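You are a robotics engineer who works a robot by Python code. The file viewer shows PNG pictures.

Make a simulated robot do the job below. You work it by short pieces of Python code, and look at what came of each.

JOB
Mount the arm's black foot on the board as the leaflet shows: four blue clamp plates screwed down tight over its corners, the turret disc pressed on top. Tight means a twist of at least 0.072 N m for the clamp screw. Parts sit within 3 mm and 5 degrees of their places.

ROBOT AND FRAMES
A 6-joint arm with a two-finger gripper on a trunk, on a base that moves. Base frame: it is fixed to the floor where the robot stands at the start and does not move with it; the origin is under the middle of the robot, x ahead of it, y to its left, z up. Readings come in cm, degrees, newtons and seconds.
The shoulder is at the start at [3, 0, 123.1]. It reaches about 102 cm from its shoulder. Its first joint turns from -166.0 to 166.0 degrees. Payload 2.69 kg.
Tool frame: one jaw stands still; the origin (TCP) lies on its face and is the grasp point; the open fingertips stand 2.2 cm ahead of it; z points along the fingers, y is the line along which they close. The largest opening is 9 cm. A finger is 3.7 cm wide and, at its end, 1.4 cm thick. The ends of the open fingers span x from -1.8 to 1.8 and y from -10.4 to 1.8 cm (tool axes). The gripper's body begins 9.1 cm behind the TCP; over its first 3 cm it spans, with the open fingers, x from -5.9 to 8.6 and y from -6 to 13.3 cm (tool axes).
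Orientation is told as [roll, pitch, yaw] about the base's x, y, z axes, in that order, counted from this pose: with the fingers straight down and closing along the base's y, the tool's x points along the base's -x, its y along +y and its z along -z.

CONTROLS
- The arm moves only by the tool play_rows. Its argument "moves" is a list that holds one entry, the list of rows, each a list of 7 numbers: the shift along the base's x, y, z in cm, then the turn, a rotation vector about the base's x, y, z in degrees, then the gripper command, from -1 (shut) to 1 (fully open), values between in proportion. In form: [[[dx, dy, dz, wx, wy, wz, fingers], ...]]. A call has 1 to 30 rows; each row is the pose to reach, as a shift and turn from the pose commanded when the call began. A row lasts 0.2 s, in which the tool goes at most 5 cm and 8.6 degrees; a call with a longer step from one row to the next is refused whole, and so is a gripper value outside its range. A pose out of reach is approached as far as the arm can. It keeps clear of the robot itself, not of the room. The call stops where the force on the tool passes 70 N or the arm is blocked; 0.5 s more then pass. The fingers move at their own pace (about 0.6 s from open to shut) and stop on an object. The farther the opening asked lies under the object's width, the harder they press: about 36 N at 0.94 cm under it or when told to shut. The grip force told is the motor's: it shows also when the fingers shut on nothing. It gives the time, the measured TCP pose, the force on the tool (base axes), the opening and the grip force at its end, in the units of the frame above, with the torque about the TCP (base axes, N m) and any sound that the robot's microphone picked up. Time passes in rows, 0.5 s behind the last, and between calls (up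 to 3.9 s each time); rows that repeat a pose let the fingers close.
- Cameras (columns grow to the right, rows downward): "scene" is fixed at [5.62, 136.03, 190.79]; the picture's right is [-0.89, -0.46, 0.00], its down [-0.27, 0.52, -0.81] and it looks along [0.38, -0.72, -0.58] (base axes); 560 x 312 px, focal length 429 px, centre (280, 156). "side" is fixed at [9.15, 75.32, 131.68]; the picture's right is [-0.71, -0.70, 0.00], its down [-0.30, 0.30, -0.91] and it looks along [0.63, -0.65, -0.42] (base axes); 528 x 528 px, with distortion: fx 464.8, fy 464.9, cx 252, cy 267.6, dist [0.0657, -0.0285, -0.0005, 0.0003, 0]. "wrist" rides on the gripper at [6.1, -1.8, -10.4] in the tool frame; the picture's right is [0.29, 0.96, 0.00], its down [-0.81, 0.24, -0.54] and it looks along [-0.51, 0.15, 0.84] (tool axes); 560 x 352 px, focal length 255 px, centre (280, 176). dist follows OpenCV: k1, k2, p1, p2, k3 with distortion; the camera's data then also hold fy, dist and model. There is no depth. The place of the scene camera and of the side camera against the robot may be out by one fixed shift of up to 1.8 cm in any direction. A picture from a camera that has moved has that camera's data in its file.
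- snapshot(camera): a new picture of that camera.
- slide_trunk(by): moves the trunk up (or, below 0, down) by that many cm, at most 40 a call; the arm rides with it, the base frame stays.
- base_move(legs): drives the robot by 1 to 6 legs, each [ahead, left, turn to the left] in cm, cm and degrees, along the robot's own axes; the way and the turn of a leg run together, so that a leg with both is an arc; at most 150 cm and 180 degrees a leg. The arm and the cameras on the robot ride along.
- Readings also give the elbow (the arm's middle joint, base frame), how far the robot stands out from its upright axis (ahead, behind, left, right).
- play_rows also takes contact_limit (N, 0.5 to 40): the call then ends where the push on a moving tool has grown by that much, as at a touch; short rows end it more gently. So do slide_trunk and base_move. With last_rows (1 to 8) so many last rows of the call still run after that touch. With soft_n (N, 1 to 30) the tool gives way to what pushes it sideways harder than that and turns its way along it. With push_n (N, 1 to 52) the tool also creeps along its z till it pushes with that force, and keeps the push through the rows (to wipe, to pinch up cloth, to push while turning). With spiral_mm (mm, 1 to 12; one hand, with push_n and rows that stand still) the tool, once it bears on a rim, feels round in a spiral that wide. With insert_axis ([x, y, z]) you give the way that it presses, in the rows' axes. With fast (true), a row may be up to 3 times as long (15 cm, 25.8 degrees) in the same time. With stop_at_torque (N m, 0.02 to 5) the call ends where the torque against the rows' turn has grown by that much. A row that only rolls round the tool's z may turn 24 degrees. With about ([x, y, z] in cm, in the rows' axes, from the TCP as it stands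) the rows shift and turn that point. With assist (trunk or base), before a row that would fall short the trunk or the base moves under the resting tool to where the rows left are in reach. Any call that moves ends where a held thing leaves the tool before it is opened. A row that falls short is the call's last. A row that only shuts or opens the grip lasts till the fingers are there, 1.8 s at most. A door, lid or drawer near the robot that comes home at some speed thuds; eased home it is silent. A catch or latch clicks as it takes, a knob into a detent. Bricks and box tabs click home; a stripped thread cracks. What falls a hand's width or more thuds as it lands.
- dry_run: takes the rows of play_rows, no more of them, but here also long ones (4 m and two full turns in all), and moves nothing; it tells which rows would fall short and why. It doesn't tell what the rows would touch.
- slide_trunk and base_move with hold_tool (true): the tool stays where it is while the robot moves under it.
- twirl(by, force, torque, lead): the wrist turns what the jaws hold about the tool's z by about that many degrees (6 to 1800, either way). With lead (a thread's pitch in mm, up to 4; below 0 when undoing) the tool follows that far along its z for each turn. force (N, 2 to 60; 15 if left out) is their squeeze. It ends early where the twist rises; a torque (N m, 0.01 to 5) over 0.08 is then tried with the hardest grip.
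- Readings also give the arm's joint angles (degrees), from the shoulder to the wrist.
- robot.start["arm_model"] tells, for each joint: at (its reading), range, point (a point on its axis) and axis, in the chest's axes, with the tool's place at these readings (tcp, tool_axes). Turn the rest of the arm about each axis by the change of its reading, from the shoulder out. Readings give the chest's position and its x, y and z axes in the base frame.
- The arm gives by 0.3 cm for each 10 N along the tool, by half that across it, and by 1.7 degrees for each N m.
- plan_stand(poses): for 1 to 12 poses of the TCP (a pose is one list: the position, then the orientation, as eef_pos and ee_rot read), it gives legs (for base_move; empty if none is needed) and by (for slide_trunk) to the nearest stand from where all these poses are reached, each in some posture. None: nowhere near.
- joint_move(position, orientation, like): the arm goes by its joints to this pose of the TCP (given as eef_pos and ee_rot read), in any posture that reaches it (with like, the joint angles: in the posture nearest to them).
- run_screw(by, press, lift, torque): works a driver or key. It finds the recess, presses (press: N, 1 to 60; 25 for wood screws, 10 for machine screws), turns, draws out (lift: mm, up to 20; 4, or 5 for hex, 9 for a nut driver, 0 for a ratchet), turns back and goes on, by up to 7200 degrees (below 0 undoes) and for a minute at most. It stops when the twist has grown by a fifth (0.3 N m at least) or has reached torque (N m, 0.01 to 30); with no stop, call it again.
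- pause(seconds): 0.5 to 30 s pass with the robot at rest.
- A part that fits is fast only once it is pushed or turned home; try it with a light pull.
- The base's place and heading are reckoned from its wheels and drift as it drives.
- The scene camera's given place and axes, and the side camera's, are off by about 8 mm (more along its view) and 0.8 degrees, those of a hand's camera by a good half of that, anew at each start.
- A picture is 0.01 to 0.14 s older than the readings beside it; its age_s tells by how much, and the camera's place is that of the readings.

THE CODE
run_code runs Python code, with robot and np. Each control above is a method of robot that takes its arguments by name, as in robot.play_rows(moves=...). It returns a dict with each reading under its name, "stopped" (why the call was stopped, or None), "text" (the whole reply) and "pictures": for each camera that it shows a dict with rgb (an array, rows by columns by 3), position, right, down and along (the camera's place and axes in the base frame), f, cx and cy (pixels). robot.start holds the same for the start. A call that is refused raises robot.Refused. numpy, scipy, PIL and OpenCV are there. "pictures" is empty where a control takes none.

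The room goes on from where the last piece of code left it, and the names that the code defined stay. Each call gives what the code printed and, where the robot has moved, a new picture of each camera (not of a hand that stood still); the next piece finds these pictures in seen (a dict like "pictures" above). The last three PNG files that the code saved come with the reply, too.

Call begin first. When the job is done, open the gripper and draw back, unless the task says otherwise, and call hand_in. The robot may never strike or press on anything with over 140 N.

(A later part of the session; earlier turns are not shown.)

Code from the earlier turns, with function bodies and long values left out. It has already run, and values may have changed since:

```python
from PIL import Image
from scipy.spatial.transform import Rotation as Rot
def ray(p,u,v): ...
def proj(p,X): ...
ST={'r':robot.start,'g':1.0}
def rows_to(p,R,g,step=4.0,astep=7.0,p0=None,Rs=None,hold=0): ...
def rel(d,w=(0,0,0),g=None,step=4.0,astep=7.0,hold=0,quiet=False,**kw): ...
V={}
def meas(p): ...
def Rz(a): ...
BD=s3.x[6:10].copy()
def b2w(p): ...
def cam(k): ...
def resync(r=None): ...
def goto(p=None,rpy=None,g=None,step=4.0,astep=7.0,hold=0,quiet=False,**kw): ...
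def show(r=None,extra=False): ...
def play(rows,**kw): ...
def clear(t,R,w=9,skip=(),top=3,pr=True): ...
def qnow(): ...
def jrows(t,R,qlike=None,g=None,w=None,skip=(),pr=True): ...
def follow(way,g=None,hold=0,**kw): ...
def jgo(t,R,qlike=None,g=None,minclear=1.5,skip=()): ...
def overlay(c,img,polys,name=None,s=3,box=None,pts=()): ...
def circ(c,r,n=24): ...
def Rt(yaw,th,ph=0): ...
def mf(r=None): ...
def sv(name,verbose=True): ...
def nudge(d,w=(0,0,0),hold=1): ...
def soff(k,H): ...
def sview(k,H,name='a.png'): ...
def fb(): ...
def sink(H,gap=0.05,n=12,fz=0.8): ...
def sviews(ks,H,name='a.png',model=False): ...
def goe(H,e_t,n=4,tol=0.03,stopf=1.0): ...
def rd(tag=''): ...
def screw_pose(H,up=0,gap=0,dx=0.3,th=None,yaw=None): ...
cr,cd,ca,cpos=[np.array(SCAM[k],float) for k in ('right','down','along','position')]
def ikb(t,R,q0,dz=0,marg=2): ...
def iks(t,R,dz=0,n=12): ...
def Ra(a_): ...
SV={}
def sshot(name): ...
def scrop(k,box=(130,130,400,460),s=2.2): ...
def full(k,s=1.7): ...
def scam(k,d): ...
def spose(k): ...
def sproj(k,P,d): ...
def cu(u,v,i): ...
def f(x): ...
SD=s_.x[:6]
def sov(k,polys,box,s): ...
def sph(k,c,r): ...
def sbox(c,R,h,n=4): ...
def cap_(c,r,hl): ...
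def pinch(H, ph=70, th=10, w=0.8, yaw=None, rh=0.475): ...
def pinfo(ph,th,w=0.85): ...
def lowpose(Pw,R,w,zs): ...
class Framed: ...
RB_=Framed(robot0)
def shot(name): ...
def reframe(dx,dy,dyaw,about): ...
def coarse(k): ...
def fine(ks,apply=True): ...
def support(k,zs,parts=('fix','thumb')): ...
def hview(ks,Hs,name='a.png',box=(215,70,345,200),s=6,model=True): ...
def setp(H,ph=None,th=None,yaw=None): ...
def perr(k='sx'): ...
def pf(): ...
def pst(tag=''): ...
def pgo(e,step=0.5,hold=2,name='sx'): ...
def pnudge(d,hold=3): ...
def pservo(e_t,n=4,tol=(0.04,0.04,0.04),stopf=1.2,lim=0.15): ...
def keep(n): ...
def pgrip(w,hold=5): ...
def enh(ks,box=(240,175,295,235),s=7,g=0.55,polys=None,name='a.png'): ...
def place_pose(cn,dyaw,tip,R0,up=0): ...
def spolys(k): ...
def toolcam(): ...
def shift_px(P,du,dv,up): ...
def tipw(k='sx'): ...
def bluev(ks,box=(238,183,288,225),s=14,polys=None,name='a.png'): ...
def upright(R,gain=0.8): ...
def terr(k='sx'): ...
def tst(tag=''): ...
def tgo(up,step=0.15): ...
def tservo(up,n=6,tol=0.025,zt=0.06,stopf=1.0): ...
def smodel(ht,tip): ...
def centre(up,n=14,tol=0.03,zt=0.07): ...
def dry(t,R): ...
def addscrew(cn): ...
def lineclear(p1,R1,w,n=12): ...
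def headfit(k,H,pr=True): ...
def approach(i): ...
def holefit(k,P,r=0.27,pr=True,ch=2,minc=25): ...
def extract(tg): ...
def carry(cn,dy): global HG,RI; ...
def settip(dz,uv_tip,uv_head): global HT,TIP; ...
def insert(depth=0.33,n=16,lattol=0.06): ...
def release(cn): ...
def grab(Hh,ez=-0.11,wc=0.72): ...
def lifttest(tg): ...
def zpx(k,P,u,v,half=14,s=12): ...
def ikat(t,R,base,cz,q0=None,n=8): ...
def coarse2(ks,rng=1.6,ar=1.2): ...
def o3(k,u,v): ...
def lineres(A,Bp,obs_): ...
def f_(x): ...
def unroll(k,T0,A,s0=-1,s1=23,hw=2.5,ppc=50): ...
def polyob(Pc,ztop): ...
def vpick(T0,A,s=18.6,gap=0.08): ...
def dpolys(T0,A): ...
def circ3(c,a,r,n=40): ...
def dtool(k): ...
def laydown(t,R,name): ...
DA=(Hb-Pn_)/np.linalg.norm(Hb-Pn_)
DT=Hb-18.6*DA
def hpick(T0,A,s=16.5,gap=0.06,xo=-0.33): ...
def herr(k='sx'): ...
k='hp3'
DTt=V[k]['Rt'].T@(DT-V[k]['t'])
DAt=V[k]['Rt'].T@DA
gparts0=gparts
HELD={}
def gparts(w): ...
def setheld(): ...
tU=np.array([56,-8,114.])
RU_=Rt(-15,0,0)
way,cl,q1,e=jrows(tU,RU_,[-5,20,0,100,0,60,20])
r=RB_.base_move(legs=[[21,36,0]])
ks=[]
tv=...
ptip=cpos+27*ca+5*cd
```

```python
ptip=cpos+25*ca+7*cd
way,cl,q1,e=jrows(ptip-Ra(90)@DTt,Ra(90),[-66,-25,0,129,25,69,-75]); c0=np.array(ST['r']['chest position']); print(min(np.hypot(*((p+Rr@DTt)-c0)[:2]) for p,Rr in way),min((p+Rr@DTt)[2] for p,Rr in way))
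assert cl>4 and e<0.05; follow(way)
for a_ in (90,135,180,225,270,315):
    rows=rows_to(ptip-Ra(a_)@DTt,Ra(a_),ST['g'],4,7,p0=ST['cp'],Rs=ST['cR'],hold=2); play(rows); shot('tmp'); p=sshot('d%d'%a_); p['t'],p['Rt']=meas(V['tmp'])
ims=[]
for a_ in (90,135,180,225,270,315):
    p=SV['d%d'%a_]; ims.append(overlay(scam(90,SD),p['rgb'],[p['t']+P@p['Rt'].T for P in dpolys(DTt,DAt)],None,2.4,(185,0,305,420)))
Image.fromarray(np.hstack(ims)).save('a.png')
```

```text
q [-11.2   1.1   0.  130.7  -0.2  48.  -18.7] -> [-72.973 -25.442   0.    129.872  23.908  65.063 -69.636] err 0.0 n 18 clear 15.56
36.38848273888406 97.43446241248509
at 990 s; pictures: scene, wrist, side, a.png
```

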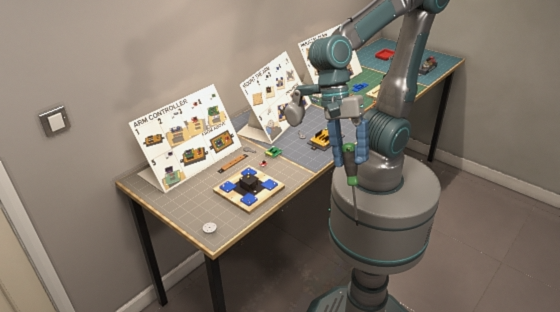

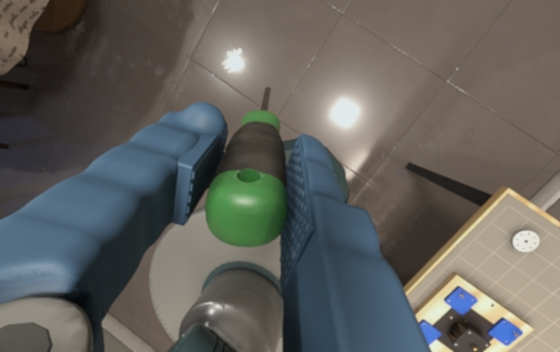

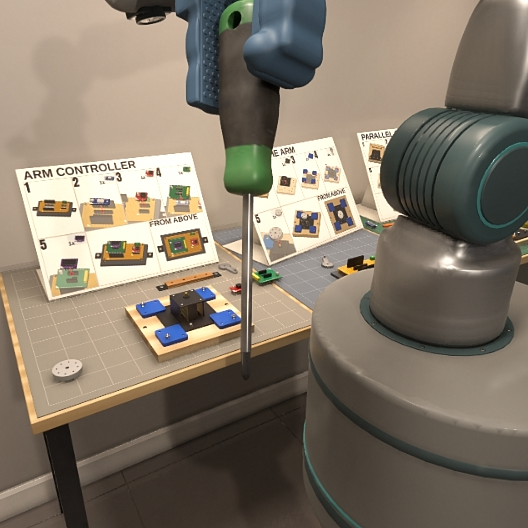

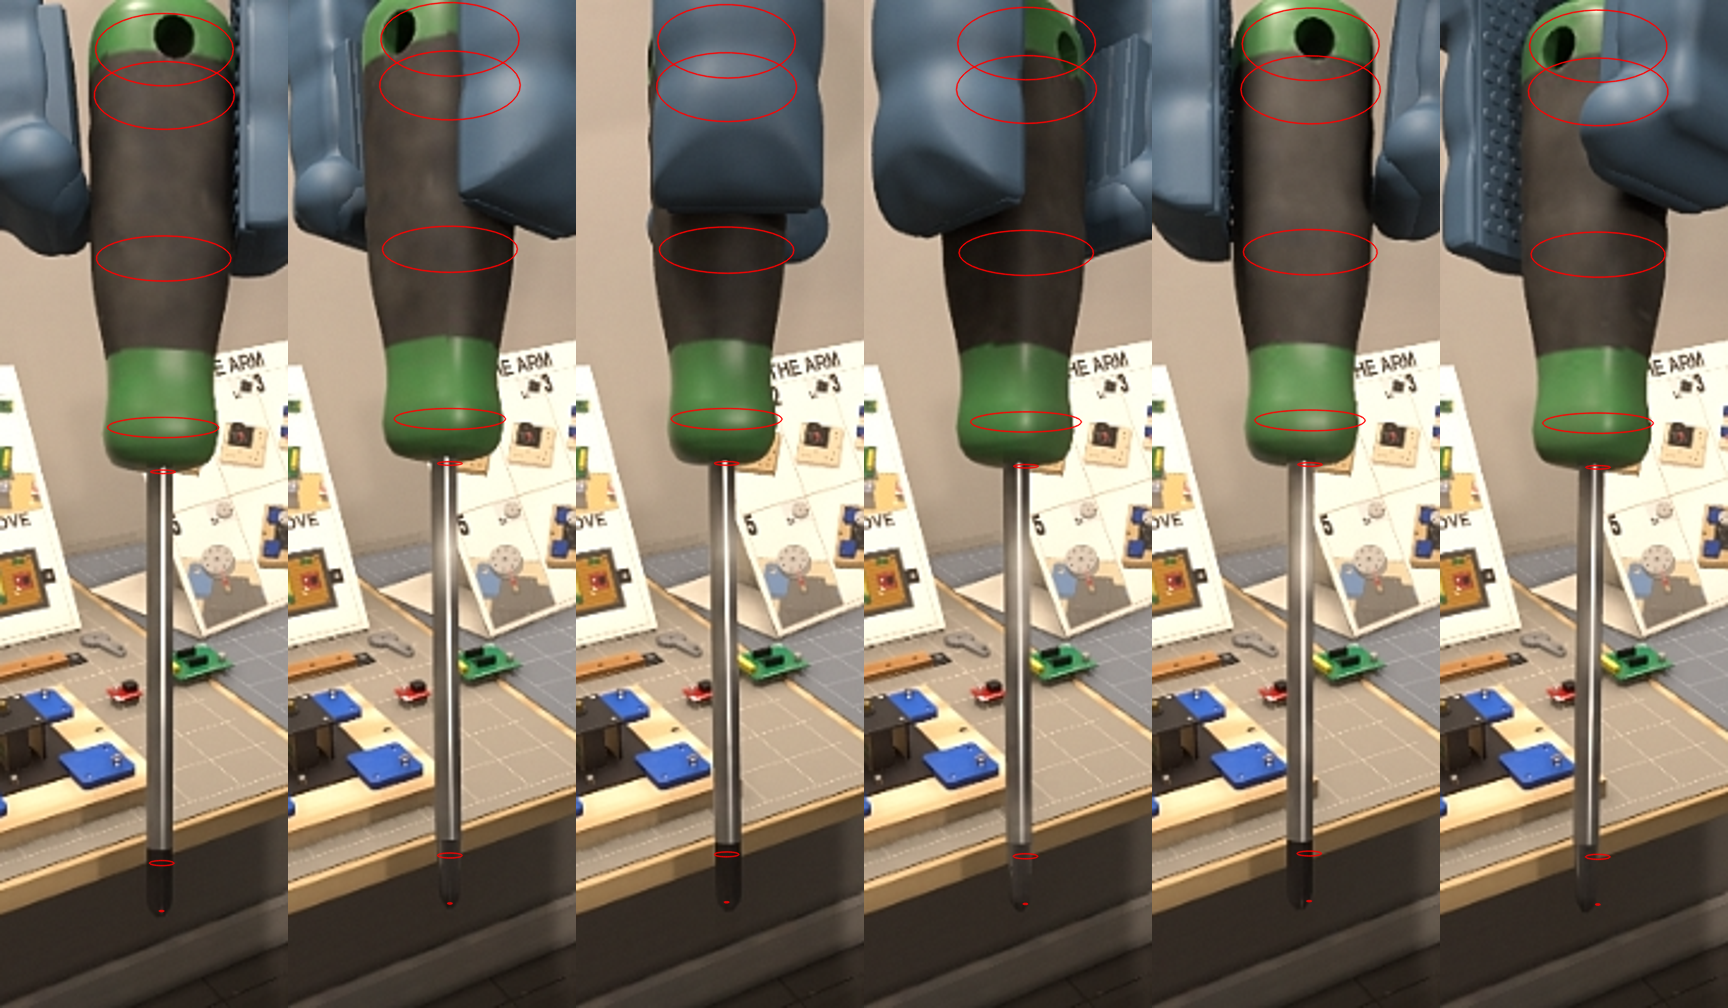

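```python
DTt=np.array([-0.18,-1.60,17.58]); DAt=np.array([-0.30,-1.645,7.38])-DTt; DAt/=np.linalg.norm(DAt); setheld(); print(proj(toolcam(),DTt))
HEADZ=1.585
SCW={cn:b2w([sx*7,sy*7,HEADZ]) for cn,sx,sy in(('NL',-1,1),('NR',-1,-1),('FR',1,-1),('FL',1,1))}
goto(ptip-Ra(200)@DTt,Ra(200),quiet=True)
RV=Rt(-15,0,0); jgo(SCW['NL']+[0,0,12]-RV@DTt,RV,[-10,10,0,120,0,50,25],minclear=4)
def derr(cn,k='sx'): return V[k]['t']+V[k]['Rt']@DTt-SCW[cn]
def dtilt(k='sx'): return np.degrees(V[k]['Rt'][:2,2])
def dgo(cn,up,R,step=1.0): goto(SCW[cn]+[0,0,up]-R@DTt,R,step=step,quiet=True,hold=2); sv('sx',False); print('tip-head',derr(cn).round(2),'tilt',dtilt().round(2),'F',mf().round(1))
def dview(ks,cn,name='a.png',model=True,s=14):
    enh(ks,box=(250,72,286,112),s=s,g=0.75,name=name,polys=(lambda k:[circ(SCW[cn],0.42),circ3(V[k]['t']+V[k]['Rt']@DTt,np.array([0,0,1.]),0.04),circ3(V[k]['t']+V[k]['Rt']@(DTt+0.5*DAt),np.array([0,0,1.]),0.29)]) if model else None)
dgo('NL',4,RV,2); dgo('NL',1.5,RV,0.8); keep('da'); dgo('NL',0.6,RV,0.3); keep('db')
RV2=Rt(75,0,0); dgo('NL',1.2,RV,0.3); play([[0,0,0,0,0,7.5*i,-1] for i in range(1,13)],about=list(map(float,RB_.R.T@ST['cR']@DTt))); dgo('NL',0.6,RV2,0.3); keep('dc')
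dview(['da','db','dc'],'NL'); dview(['da','db','dc'],'NL','b.png',False)
```

```text
[[268.42   87.045]]
q [-74.  -21.5   0.  125.8  24.   64.7  41.6] -> [-14.569  13.928   0.    115.576   0.005  50.564  29.792] err 0.0 n 17 clear 10.77
tip-head [ 0.09 -0.03  3.8 ] tilt [-0.25  0.03] F [-0.1 -0.1 -0.9]
tip-head [0.05 0.05 1.52] tilt [ 0.37 -0.17] F [ 0.4  0.  -1.3]
tip-head [ 0.08 -0.02  0.77] tilt [0.07 0.24] F [ 0.3  0.4 -1.5]
tip-head [-0.22 -0.05  1.17] tilt [-0.46 -0.02] F [ 0.2  0.1 -1. ]
tip-head [0.06 0.13 0.65] tilt [ 0.06 -0.09] F [ 0.1  0.5 -1.2]
at 1006 s; pictures: scene, wrist, side, a.png, b.png
```

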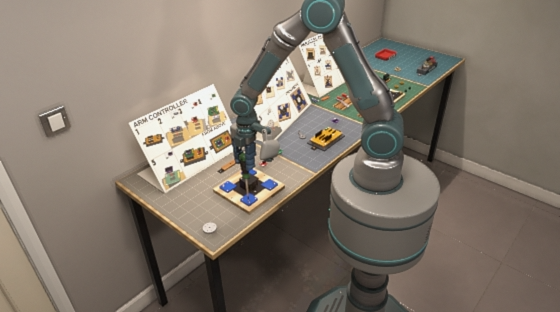

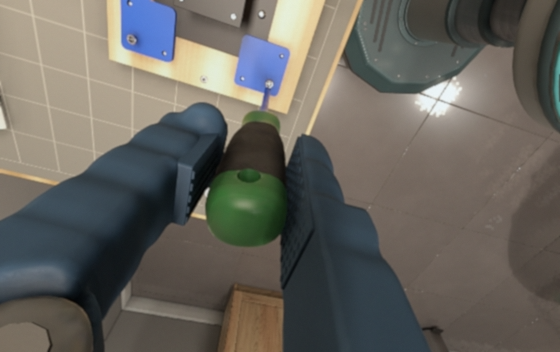

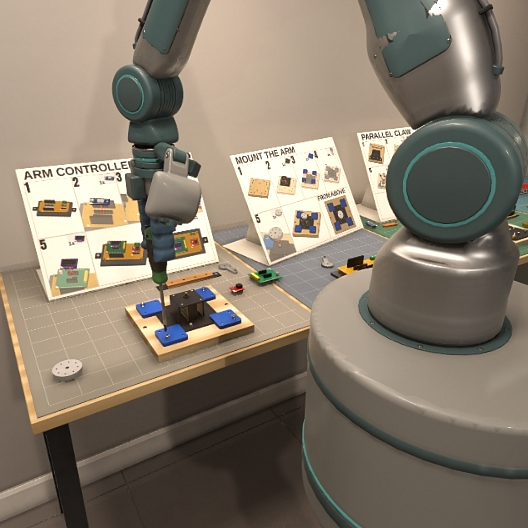

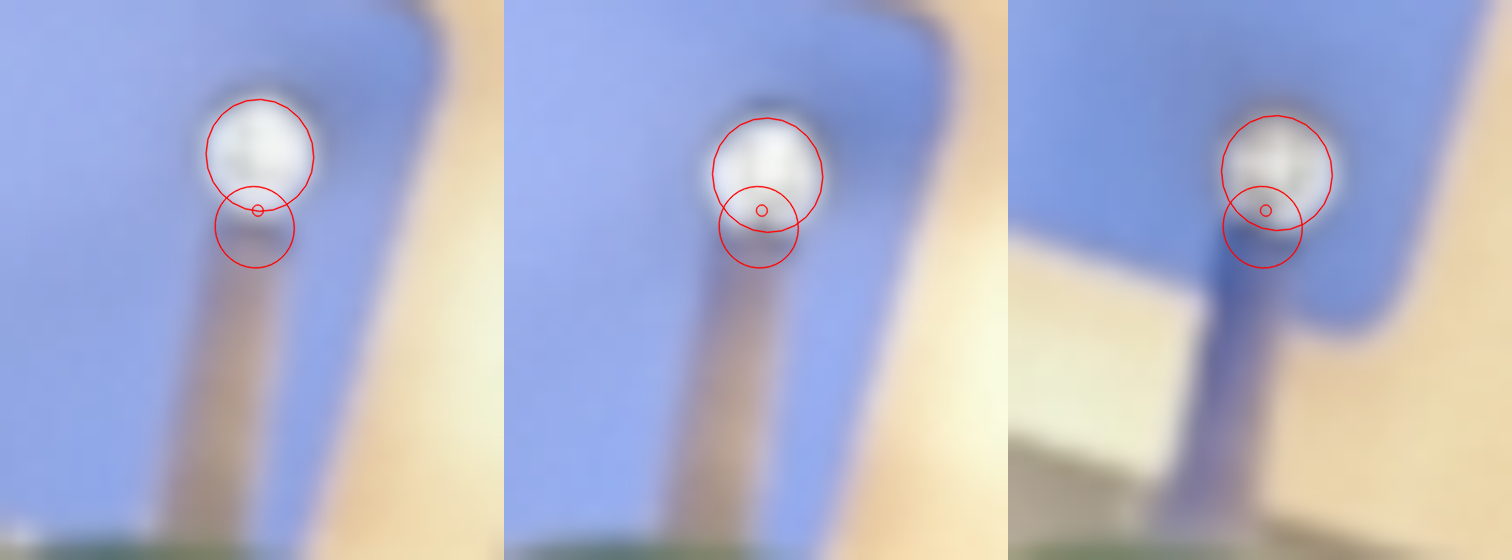

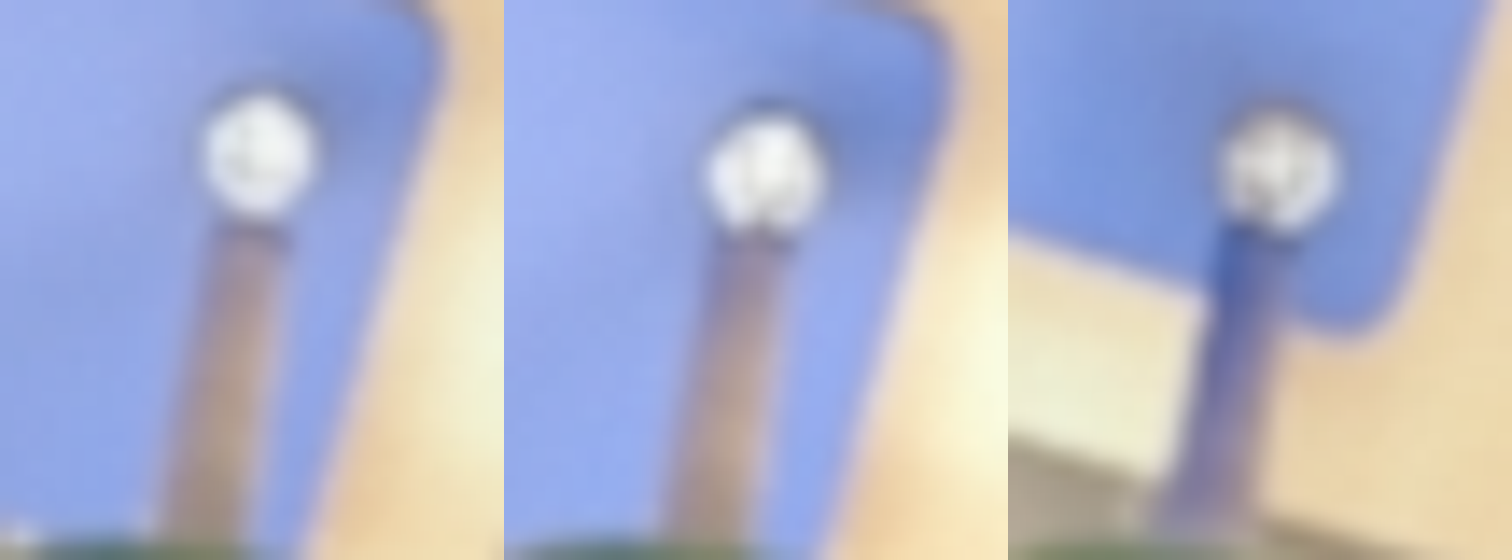

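```python
DTt=DTt+[0,-0.03,0]
def dcentre(cn,up=0.5,n=8,tol=0.06):
    for i in range(n):
        e=derr(cn)-[0,0,up]; a=np.cross(V['sx']['Rt'][:,2],[0,0,-1.])*57.3
        if np.hypot(*e[:2])<tol and abs(e[2])<0.12 and abs(a).max()<0.5: return True
        a=0.6*a if abs(a).max()>0.3 else 0*a
        nudge(-0.65*e-np.cross(np.radians(a),ST['cR']@DTt),a,hold=2); sv('sx',False); print('tip-head',derr(cn).round(2),'tilt',dtilt().round(2))
    return False
def runscrew(cn,by,torque=0.11,press=10):
    r=RB_.run_screw(by=by,press=press,lift=4,torque=torque); ST['r']=r; resync(r); show(); sv('sx',False); print('after: tip-head',derr(cn).round(2),'tilt',dtilt().round(2),'q',qnow())
    return r
ok=dcentre('NL'); print(ok)
if ok:
    keep('d0'); r=runscrew('NL',720); keep('d1'); dview(['d0','d1'],'NL'); print(r['text'])
```

```text
tip-head [0.01 0.08 0.55] tilt [-0.   -0.06]
tip-head [-0.07  0.06  0.42] tilt [ 0.11 -0.09]
tip-head [ 0.01 -0.03  0.5 ] tilt [ 0.07 -0.06]
True
t 1081.7 pos [69.551, 34.452, 100.73] rot [5.2, -0.3, -140.914] F [-0.8, -0.7, -1.3] T [0.0, -0.01, 0.04] w 3.21 gf 33.5 stop the bit has found no recess
   | turned: 211.0
   | stopped: the bit has found no recess
after: tip-head [-1.24 -0.37 -0.48] tilt [ 3.31 -4.04] q [-15.3  23.5   0.  126.  -10.1  28.7 165.3]
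time_s: 1081.7
eef_pos: [69.77, 33.8, 100.73]
ee_rot: [5.2, -0.3, -141.0]
wrist_force: [-0.8, -0.7, -1.3]
ft_torque: [0.0, -0.01, 0.04]
grip_width: 3.21
grip_force: 33.5
joint angles: [-15.3, 23.5, 0.0, 126.0, -10.1, 28.7, 165.3]
elbow: [46.89, 29.38, 155.1]
trunk travel left (down, up): [-26.2, 27.8]
robot x, y, heading: [24.7, 24.5, 0.2]
stands out: [55.3, 27.0, 27.0, 27.0]
chest position: [24.85, 24.3, 119.38]
chest axes: [[1.0, 0.0026, -0.0026], [-0.0026, 1.0, -0.0006], [0.0025, 0.0006, 1.0]]
turned: 211.0
stopped: the bit has found no recess
at 1082 s; pictures: scene, wrist, side, a.png
```

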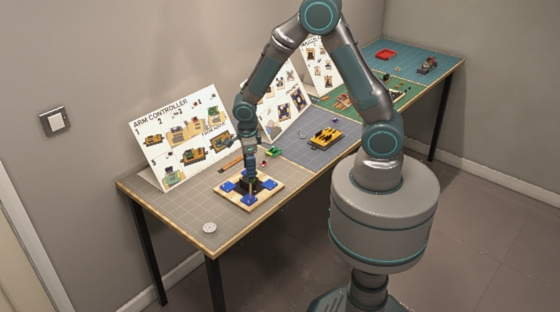

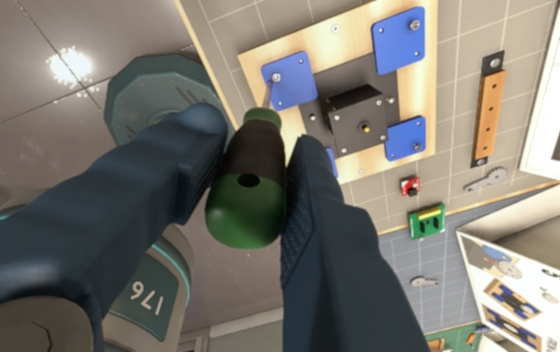

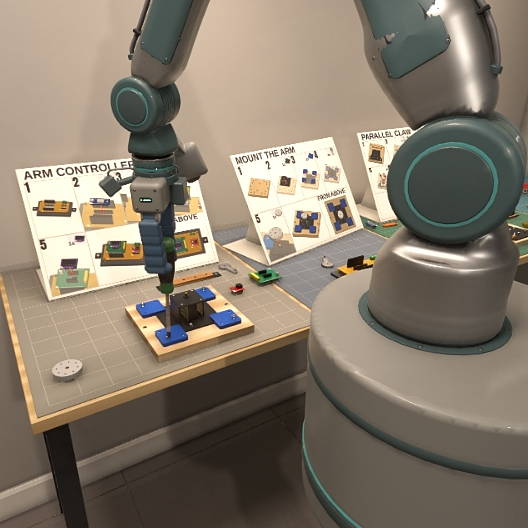

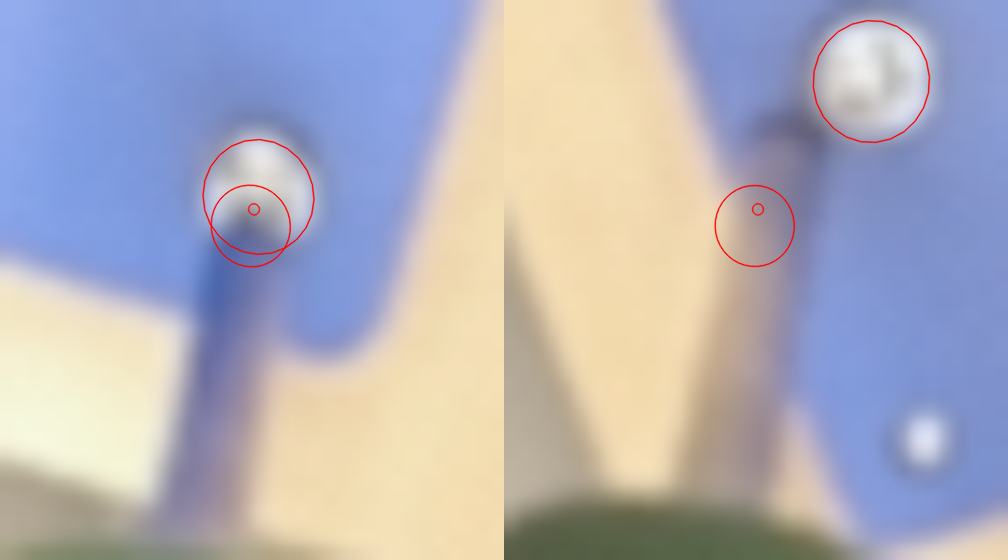

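```python
rel([0,0,3],step=0.5,quiet=True,hold=1); sv('sx',False); print(mf())
RV=Rt(-105,0,0); goto(SCW['NL']+[0,0,4]-RV@DTt,RV,step=1.5,quiet=True,hold=2); sv('e0')
RV=Rt(-15,0,0); goto(SCW['NL']+[0,0,4]-RV@DTt,RV,step=1.5,quiet=True,hold=2); sv('e1')
Image.fromarray(np.hstack([overlay(cam(k),V[k]['rgb'],dtool(k),None,5,(195,60,310,260)) for k in('da','e0','e1')])).save('a.png')
```

```text
[ 0.3 -0.2 -0.8]
bfit e0 [ 0.017 -0.004  0.053  0.011 -0.041  0.007] n 44 17 mad 0.07 true-cmd [ 0.086  0.058 -0.072] [-0.313 -0.021 -0.241]
bfit e1 [ 0.007  0.023 -0.034  0.203 -0.015 -0.   ] n 38 9 mad 0.1 true-cmd [0.054 0.059 0.091] [ 0.246  0.292 -0.074]
at 1089 s; pictures: scene, wrist, side, a.png
```

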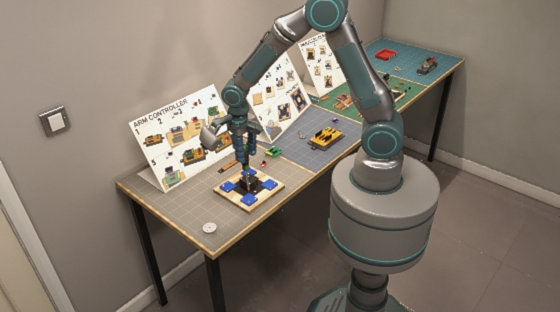

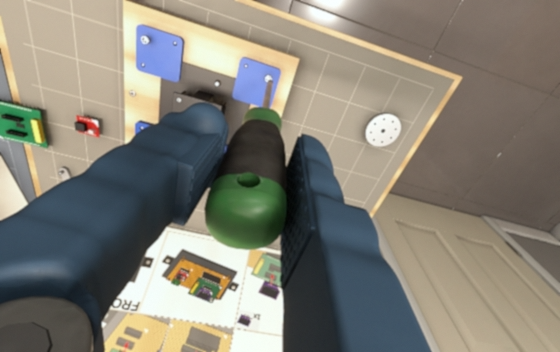

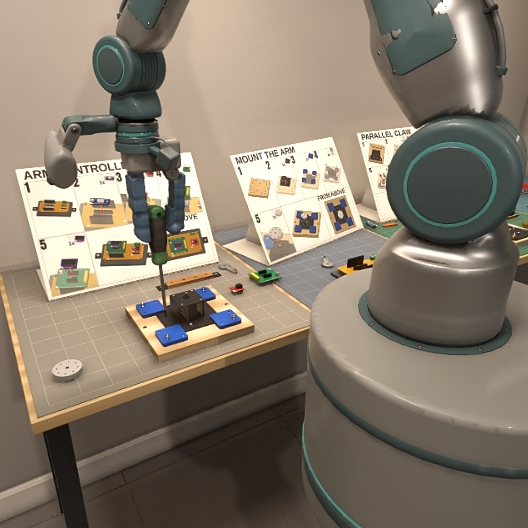

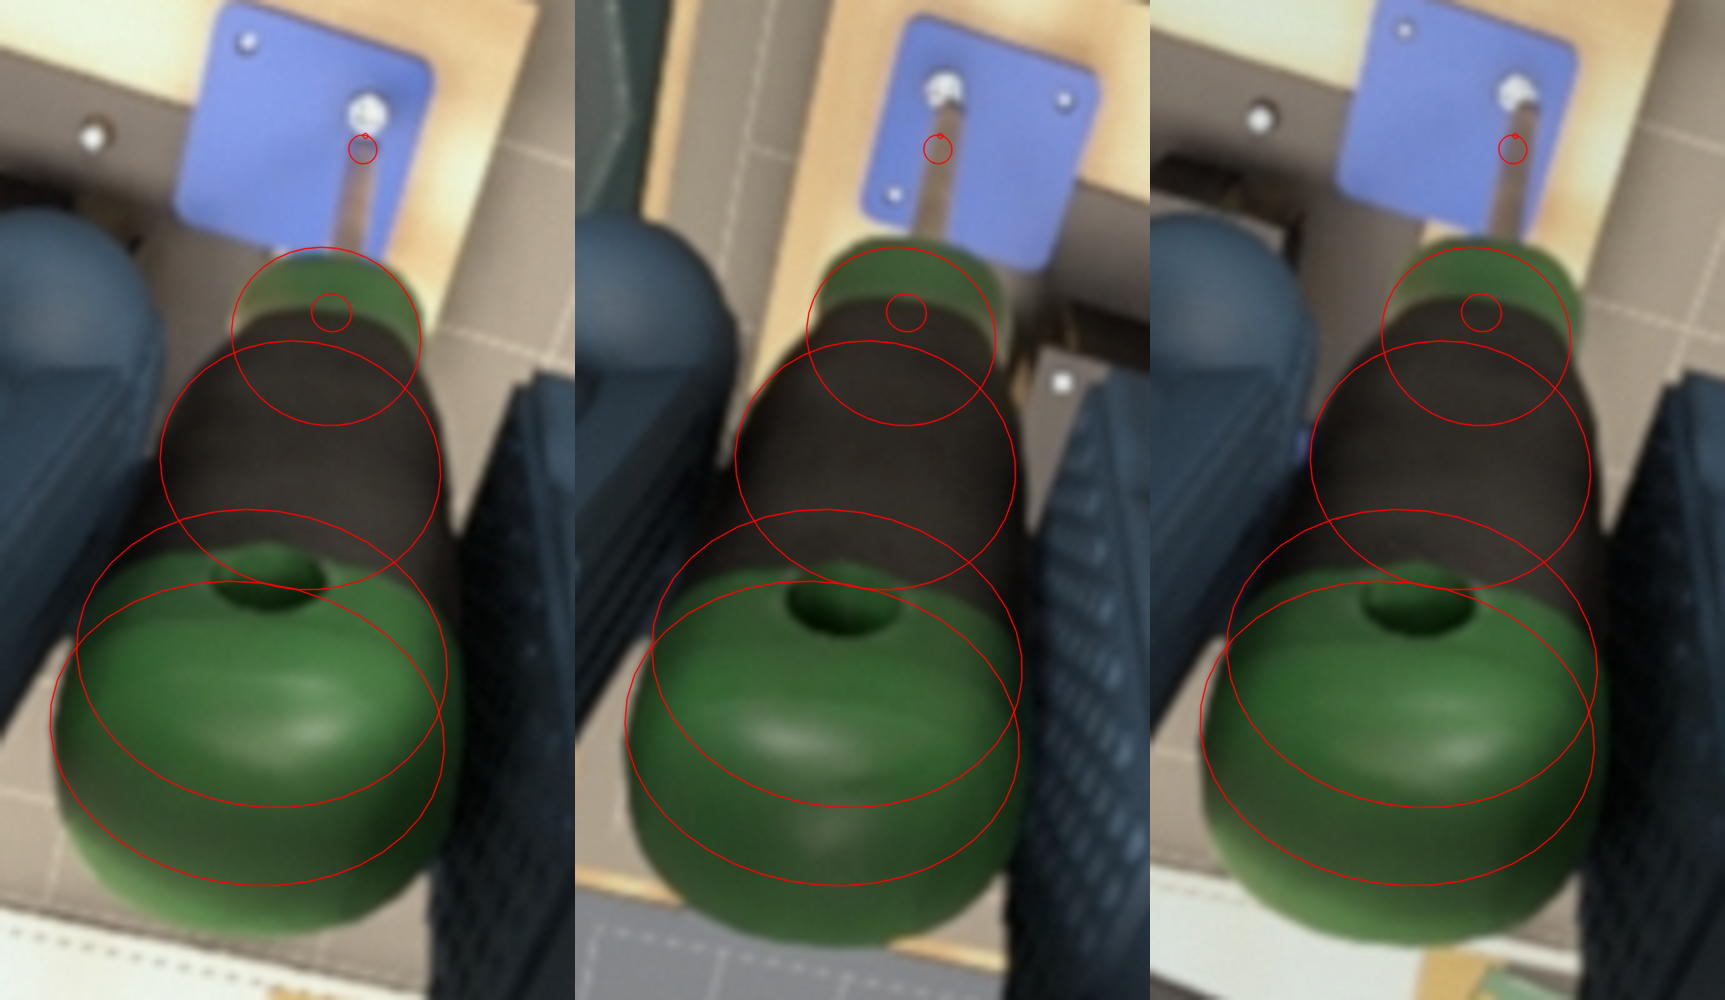

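```python
PIVT=np.array([-0.37,-1.67,0.95])
def settipd(u,v,L=16.62):
    global DTt,DAt
    o,d=ray(toolcam(),u,v); b=(o-PIVT)@d; s=-b+np.sqrt(b*b-((o-PIVT)@(o-PIVT)-L*L)); DTt=o+s*d; DAt=(PIVT-DTt)/L; setheld(); print('tip',DTt.round(3),'lean',np.degrees(np.arcsin(-DAt[:2])).round(1))
settipd(270.5,79.6)
def Rdrv(yaw):
    R=Rt(yaw,0,0); a=R@DAt; return Rot.from_rotvec(np.cross(a,[0,0,1.])/np.linalg.norm(np.cross(a,[0,0,1.]))*np.arccos(a[2])).as_matrix()@R
def dtilt(k='sx'): return np.degrees((V[k]['Rt']@DAt)[:2])
def dcentre(cn,up=0.5,n=8,tol=0.06):
    for i in range(n):
        e=derr(cn)-[0,0,up]; a=np.cross(V['sx']['Rt']@DAt,[0,0,1.])*57.3
        if np.hypot(*e[:2])<tol and abs(e[2])<0.12 and abs(a).max()<0.6: return True
        a=0.6*a if abs(a).max()>0.35 else 0*a
        nudge(-0.65*e-np.cross(np.radians(a),ST['cR']@DTt),a,hold=2); sv('sx',False); print('  tip-head',derr(cn).round(2),'tilt',dtilt().round(2))
    return False
def yawnow(): x=-ST['cR'][:,0]; return np.degrees(np.arctan2(x[1],x[0]))
def tq(r=None):
    r=r or ST['r']; return (np.array(r['ft_torque'])-np.cross(ST['cR']@DTt/100,np.array(r['wrist_force'])-[0,0,-0.7]))[2]
def dst(cn,tag=''): print(tag,'yaw %.0f'%yawnow(),'tip-head',derr(cn).round(2),'tilt',dtilt().round(1),'F',mf().round(1),'Tz %.3f'%tq(),ST['r']['stopped'] or '')
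def turn(deg,hold=0,step=8.3,dz=0,**kw):
    n=int(np.ceil(abs(deg)/step)); rr=ST['cR']@DTt; rows=[]
    for i in list(range(1,n+1))+[n]*hold:
        a=-deg*i/n; rows.append([*map(float,rr-Rz(a)@rr+[0,0,dz*i/n]),0,0,float(a),-1])
    return play(rows,**kw)
RV=Rdrv(60); goto(SCW['NL']+[0,0,2]-RV@DTt,RV,step=1,quiet=True,hold=1); turn(-85); sv('sx',False); dst('NL'); print(qnow())
dcentre('NL',0.9); keep('d0'); dcentre('NL',0.3); keep('d1')
for i in range(14):
    nudge([0,0,-0.08],hold=3); sv('sx',False); dst('NL')
    if mf()[2]>3.5: break
keep('d2'); dview(['d0','d1','d2'],'NL')
```

```text
tip [ 0.604 -1.595 17.541] lean [3.4 0.3]
 yaw 145 tip-head [-0.19  0.11  1.98] tilt [ 0.2 -0.2] F [ 0.3 -0.6 -1.3] Tz -0.002 
[  -9.3   22.5    0.   122.2    4.6   37.7 -139.2]
  tip-head [-0.16  0.08  1.37] tilt [ 0.23 -0.24]
  tip-head [-0.    0.02  1.14] tilt [ 0.21 -0.22]
  tip-head [0.03 0.01 0.95] tilt [ 0.2  -0.25]
  tip-head [ 0.09 -0.01  0.49] tilt [ 0.27 -0.26]
  tip-head [ 0.09 -0.02  0.34] tilt [ 0.21 -0.22]
  tip-head [-0.03  0.03  0.31] tilt [ 0.17 -0.2 ]
 yaw 145 tip-head [-0.05 -0.02  0.17] tilt [ 0.2 -0.3] F [-0.4  0.1 -1.2] Tz 0.003 
 yaw 145 tip-head [-0.08 -0.07  0.08] tilt [ 0.3 -0.2] F [ 0.1  0.2 -1. ] Tz -0.016 
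 yaw 145 tip-head [ 0.01 -0.05  0.  ] tilt [ 0.2 -0.3] F [ 0.1 -0.2 -1. ] Tz 0.006 
 yaw 145 tip-head [-0.03  0.03 -0.14] tilt [ 0.2 -0.2] F [-0.1 -0.3 -0.9] Tz -0.003 
 yaw 145 tip-head [-0.07 -0.04 -0.23] tilt [ 0.2 -0.2] F [-0.2 -0.3 -0.8] Tz -0.004 
 yaw 145 tip-head [-0.04 -0.05 -0.32] tilt [ 0.2 -0.2] F [ 0.1 -0.2 -0.6] Tz 0.018 
 yaw 145 tip-head [-0.03 -0.06 -0.38] tilt [ 0.3 -0.2] F [ 0.  -0.3 -0.8] Tz -0.001 
 yaw 145 tip-head [-0.03 -0.06 -0.37] tilt [ 0.3 -0.2] F [ 0.1  0.2 -0.6] Tz 0.004 
 yaw 145 tip-head [-0.01 -0.05 -0.4 ] tilt [ 0.2 -0.3] F [-0.1  0.1 -0.6] Tz 0.035 
 yaw 145 tip-head [ 0.01 -0.   -0.47] tilt [ 0.1 -0.5] F [0.7 0.9 0.8] Tz 0.022 
 yaw 145 tip-head [ 0.01 -0.   -0.46] tilt [ 0.1 -0.5] F [0.  0.5 3.1] Tz -0.017 
 yaw 145 tip-head [ 0.02 -0.01 -0.54] tilt [ 0.2 -0.4] F [-0.2  0.5  1.8] Tz 0.024 
 yaw 145 tip-head [ 0.02 -0.01 -0.55] tilt [ 0.2 -0.4] F [-0.4  0.6  2.9] Tz -0.006 
 yaw 145 tip-head [ 0.02 -0.   -0.57] tilt [ 0.2 -0.6] F [0.1 0.4 6. ] Tz 0.041
at 1111 s; pictures: scene, wrist, side, a.png
```

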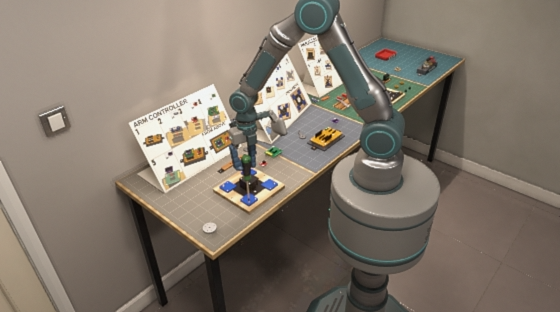

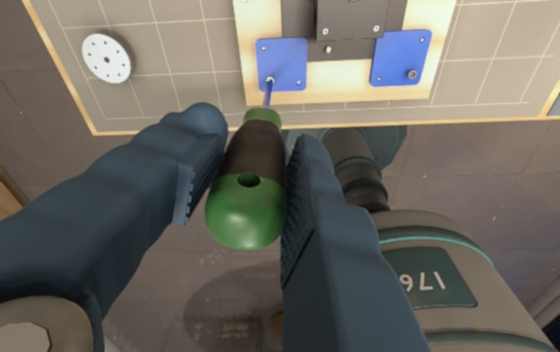

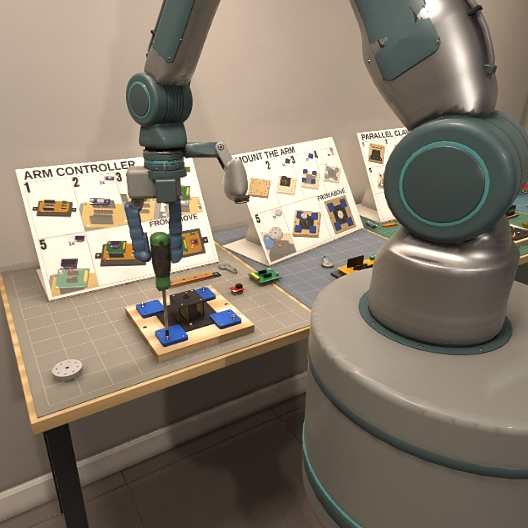

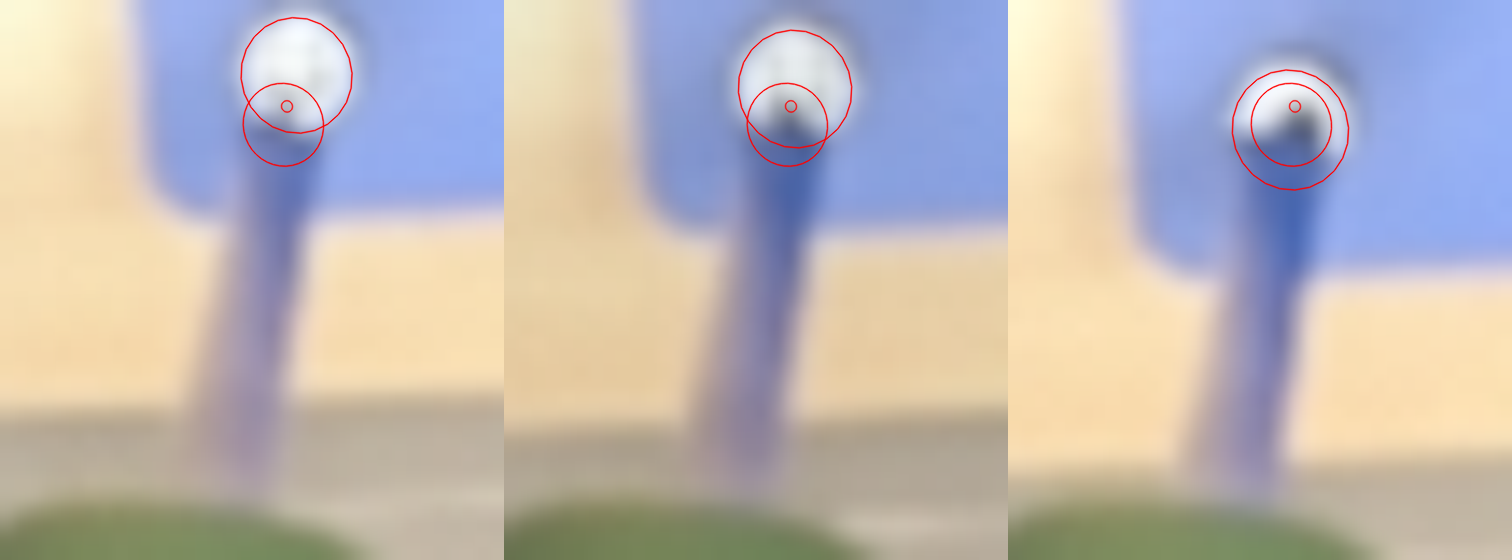

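```python
def tavg(n=5):
    o=[]
    for i in range(n): r=RB_.pause(seconds=0.5); ST['r']=r; o.append([tq(r),r['ft_torque'][2]])
    return np.mean(o,0).round(3),np.std(o,0).round(3)
print('base',tavg())
for i in range(4):
    r=turn(20,step=4,hold=1,push_n=8,stop_at_torque=0.09); sv('sx',False); dst('NL'); print('   ',tavg(4))
    if r['stopped']: print(r['text']); break
keep('d3'); dview(['d2','d3'],'NL')
```

```text
base (array([0.014, 0.018]), array([0.033, 0.035]))
 yaw 125 tip-head [ 0.03 -0.04 -0.53] tilt [ 0.  -0.7] F [-0.6  1.   5.4] Tz -0.020 
    (array([-0.006,  0.003]), array([0.021, 0.019]))
 yaw 105 tip-head [ 0.01 -0.06 -0.58] tilt [-0.5 -0.2] F [ 0.9 -0.2  5.9] Tz 0.012 
    (array([0.019, 0.01 ]), array([0.022, 0.016]))
 yaw 85 tip-head [-0.01 -0.07 -0.57] tilt [-0.6 -0.2] F [-0.1 -0.1  7. ] Tz 0.002 
    (array([0.02 , 0.015]), array([0.018, 0.021]))
 yaw 65 tip-head [-0.03 -0.07 -0.56] tilt [-0.2 -0.1] F [-0.8 -1.1  8.5] Tz 0.052 
    (array([-0.002, -0.012]), array([0.012, 0.015]))
at 1128 s; pictures: scene, wrist, side, a.png
```

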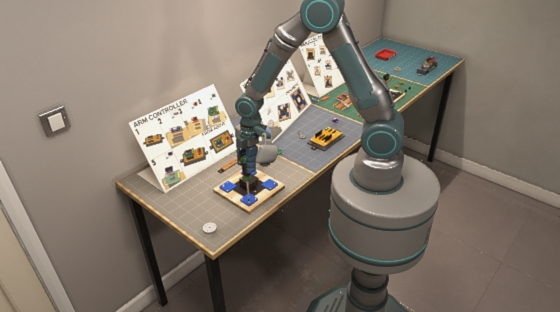

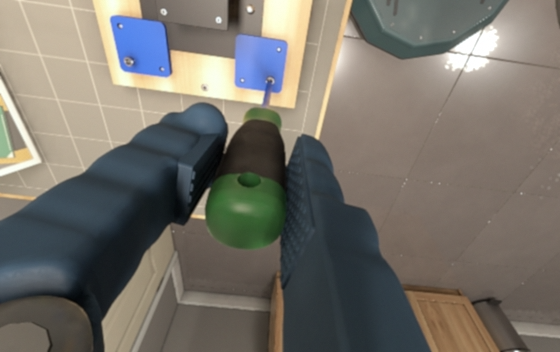

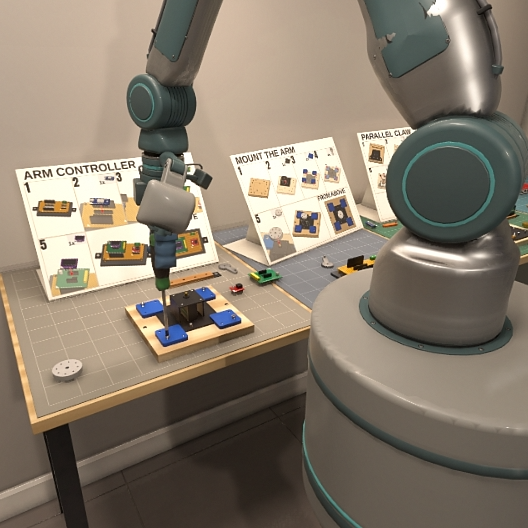

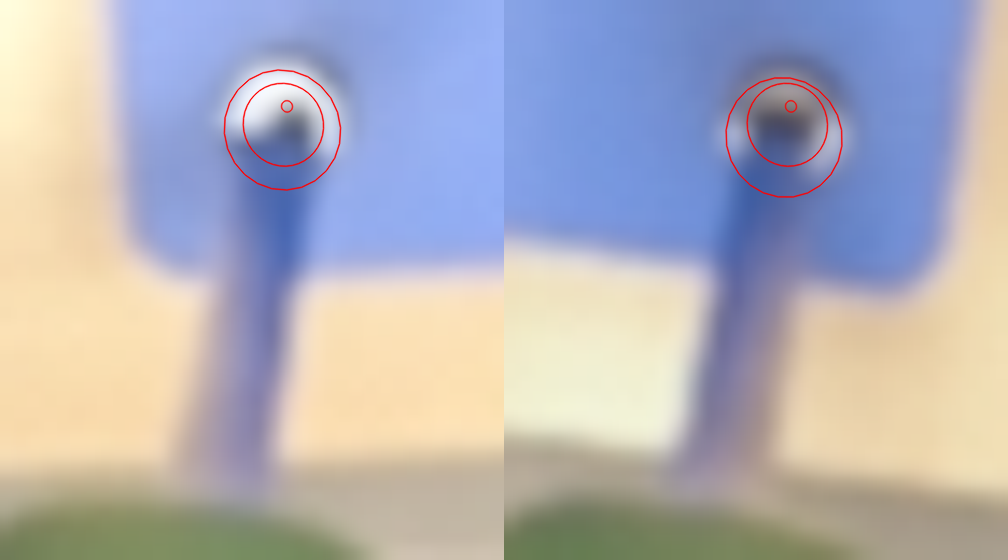

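```python
for i in range(3):
    r=turn(63.3,step=6,hold=1,push_n=8,stop_at_torque=0.09); sv('sx',False); dst('NL'); print('   ',tavg(3),qnow())
    if r['stopped']: print(r['text']); break
keep('d3'); dview(['d2','d3'],'NL')
```

```text
yaw 2 tip-head [-0.04 -0.02 -0.58] tilt [-0.3  0.1] F [-0.4 -0.6  5. ] Tz -0.030 
    (array([0.002, 0.003]), array([0.013, 0.012])) [-15.7  24.1   0.  125.5  -3.   26.7  16.8]
 yaw -61 tip-head [-0.03  0.01 -0.57] tilt [0.1 0.4] F [0.8 1.  7. ] Tz 0.013 
    (array([-0.013, -0.007]), array([0.02 , 0.021])) [-15.8  26.9   0.  120.2  -7.   32.7  83.4]
 yaw -125 tip-head [-0.01  0.01 -0.6 ] tilt [0.1 0.3] F [ 0.7 -0.6  9.2] Tz 0.014 
    (array([-0.021, -0.02 ]), array([0.016, 0.014])) [-12.8  28.2   0.  117.8  -3.9  36.9 140.8]
at 1141 s; pictures: scene, wrist, side, a.png
```

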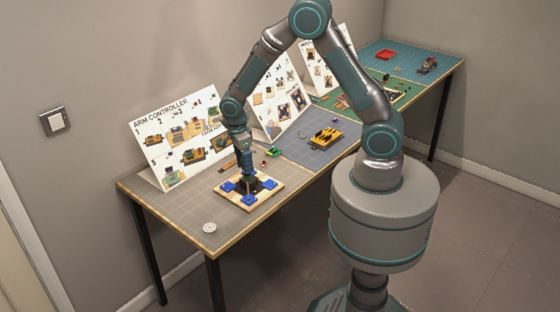

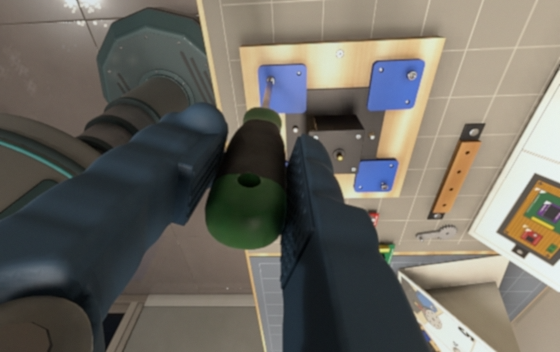

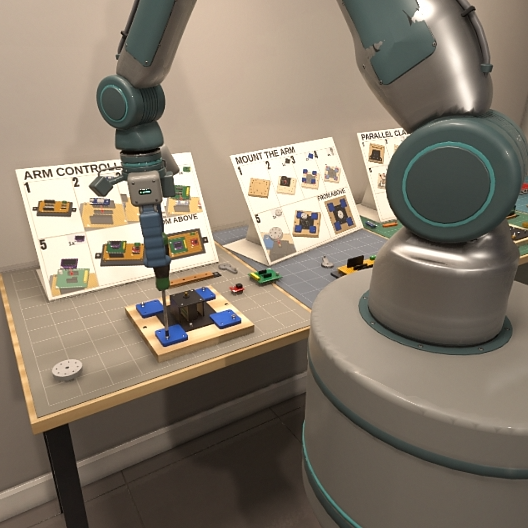

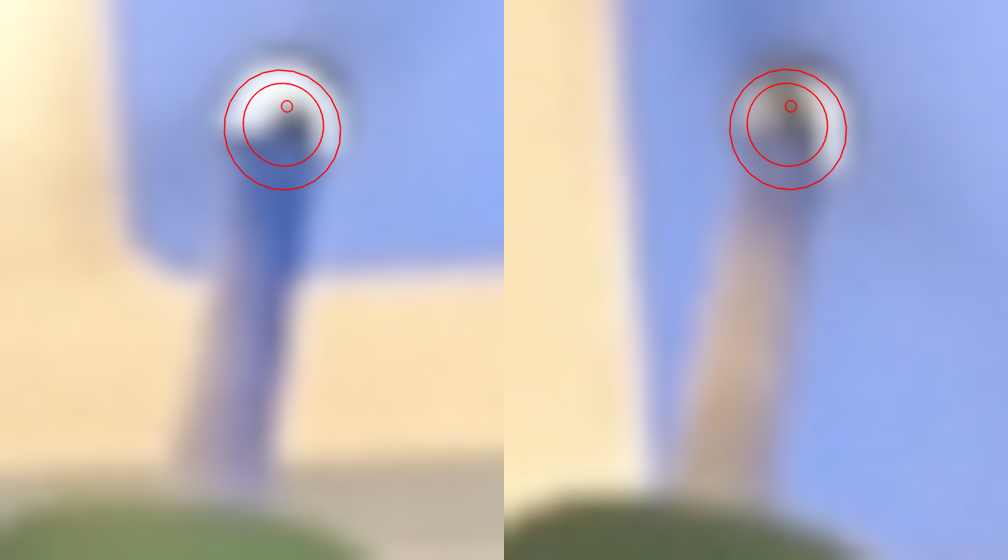

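```python
def capy(k):
    im=V[k]['rgb'].astype(float); g=(im[...,1]-(im[...,0]+im[...,2])/2); o=[]
    for c in range(254,270):
        v=g[113:131,c]; j=v[:9].argmax(); lo=v[-4:].mean(); h=(v[j]+lo)/2
        while j<16 and v[j+1]>h: j+=1
        o.append(113+j+(v[j]-h)/(v[j]-v[j+1]+1e-9))
    return float(np.mean(o))
print([(k,round(capy(k),2)) for k in('da','db','dc','r0','r1','e0','e1','d0','d1','d2','d3')])
def seat(cn,zrec):
    e=derr(cn); nudge([-0.3*e[0],-0.3*e[1],min(0,zrec+0.2-e[2])],hold=3); sv('sx',False); dst(cn,' in')
    for i in range(12):
        if mf()[2]>2.5: return True
        e=derr(cn); nudge([-0.25*e[0],-0.25*e[1],-0.1],hold=3); sv('sx',False)
        if derr(cn)[2]<zrec-0.45: break
    return False
def unseat(cn):
    e=derr(cn); rel([0,0,0.03*max(mf()[2],0)+1.0],step=0.2,quiet=True,hold=1); sv('sx',False)
def back(cn,deg=270):
    turn(-deg/2); turn(-deg/2,hold=1); sv('sx',False)
def drive(cn,deg=270,n=3,lim=0.09):
    for i in range(n):
        r=turn(deg/n,step=6,hold=1,push_n=8,stop_at_torque=lim); sv('sx',False); dst(cn,' turn'); 
        if r['stopped']: return 'stop'
        if np.hypot(*derr(cn)[:2])>0.3: return 'off'
    return None
def stroke(cn):
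    zrec=derr(cn)[2]; unseat(cn); back(cn)
    if not dcentre(cn,zrec+0.7): return 'not centred'
    cy=capy('sx'); ok=seat(cn,zrec); dst(cn,' seated cap %.2f'%cy)
    if not ok: return 'not seated'
    return drive(cn)
for i in range(2):
    res=stroke('NL'); print('stroke',res)
    if res: break
print(tavg(5)); keep('d3'); dview(['d2','d3'],'NL')
```

```text
[('da', 121.44), ('db', 121.47), ('dc', 121.23), ('r0', 121.4), ('r1', 121.45), ('e0', 119.29), ('e1', 119.34), ('d0', 119.12), ('d1', 119.13), ('d2', 119.04), ('d3', 119.37)]
  tip-head [-0.11 -0.09  0.17] tilt [ 0.06 -0.44]
  tip-head [-0.04  0.    0.13] tilt [-0.04  0.02]
 in yaw 145 tip-head [-0.03 -0.01 -0.35] tilt [-0.  0.] F [ 0.  -0.  -1.5] Tz -0.052 
 seated cap 118.96 yaw 145 tip-head [-0.02  0.06 -0.61] tilt [-0. -0.] F [-0.8 -0.6  6.4] Tz -0.014 
 turn yaw 56 tip-head [ 0.06 -0.   -0.64] tilt [-0.1  0.2] F [-0.2 -0.9  7.4] Tz -0.014 
 turn yaw -35 tip-head [ 0.03 -0.06 -0.64] tilt [0.4 0.3] F [-1.3 -0.5  8.5] Tz 0.039 
 turn yaw -124 tip-head [-0.01 -0.04 -0.68] tilt [ 0.3 -0.3] F [-1.5  0.1  5.7] Tz -0.019 
stroke None
  tip-head [ 0.05 -0.1   0.04] tilt [ 0.03 -0.06]
  tip-head [-0.03  0.09 -0.01] tilt [ 0.04 -0.03]
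  tip-head [-0.11  0.02  0.04] tilt [-0.04 -0.06]
  tip-head [0.   0.06 0.11] tilt [ 0.05 -0.04]
  tip-head [ 0.06 -0.04  0.06] tilt [ 0.02 -0.01]
  tip-head [ 0.08 -0.04 -0.09] tilt [-0.01  0.02]
  tip-head [0.03 0.09 0.01] tilt [-0.06  0.02]
  tip-head [-0.02  0.03  0.08] tilt [-0.04 -0.04]
stroke not centred
(array([-0.011, -0.012]), array([0.025, 0.026]))
at 1185 s; pictures: scene, wrist, side, a.png
```

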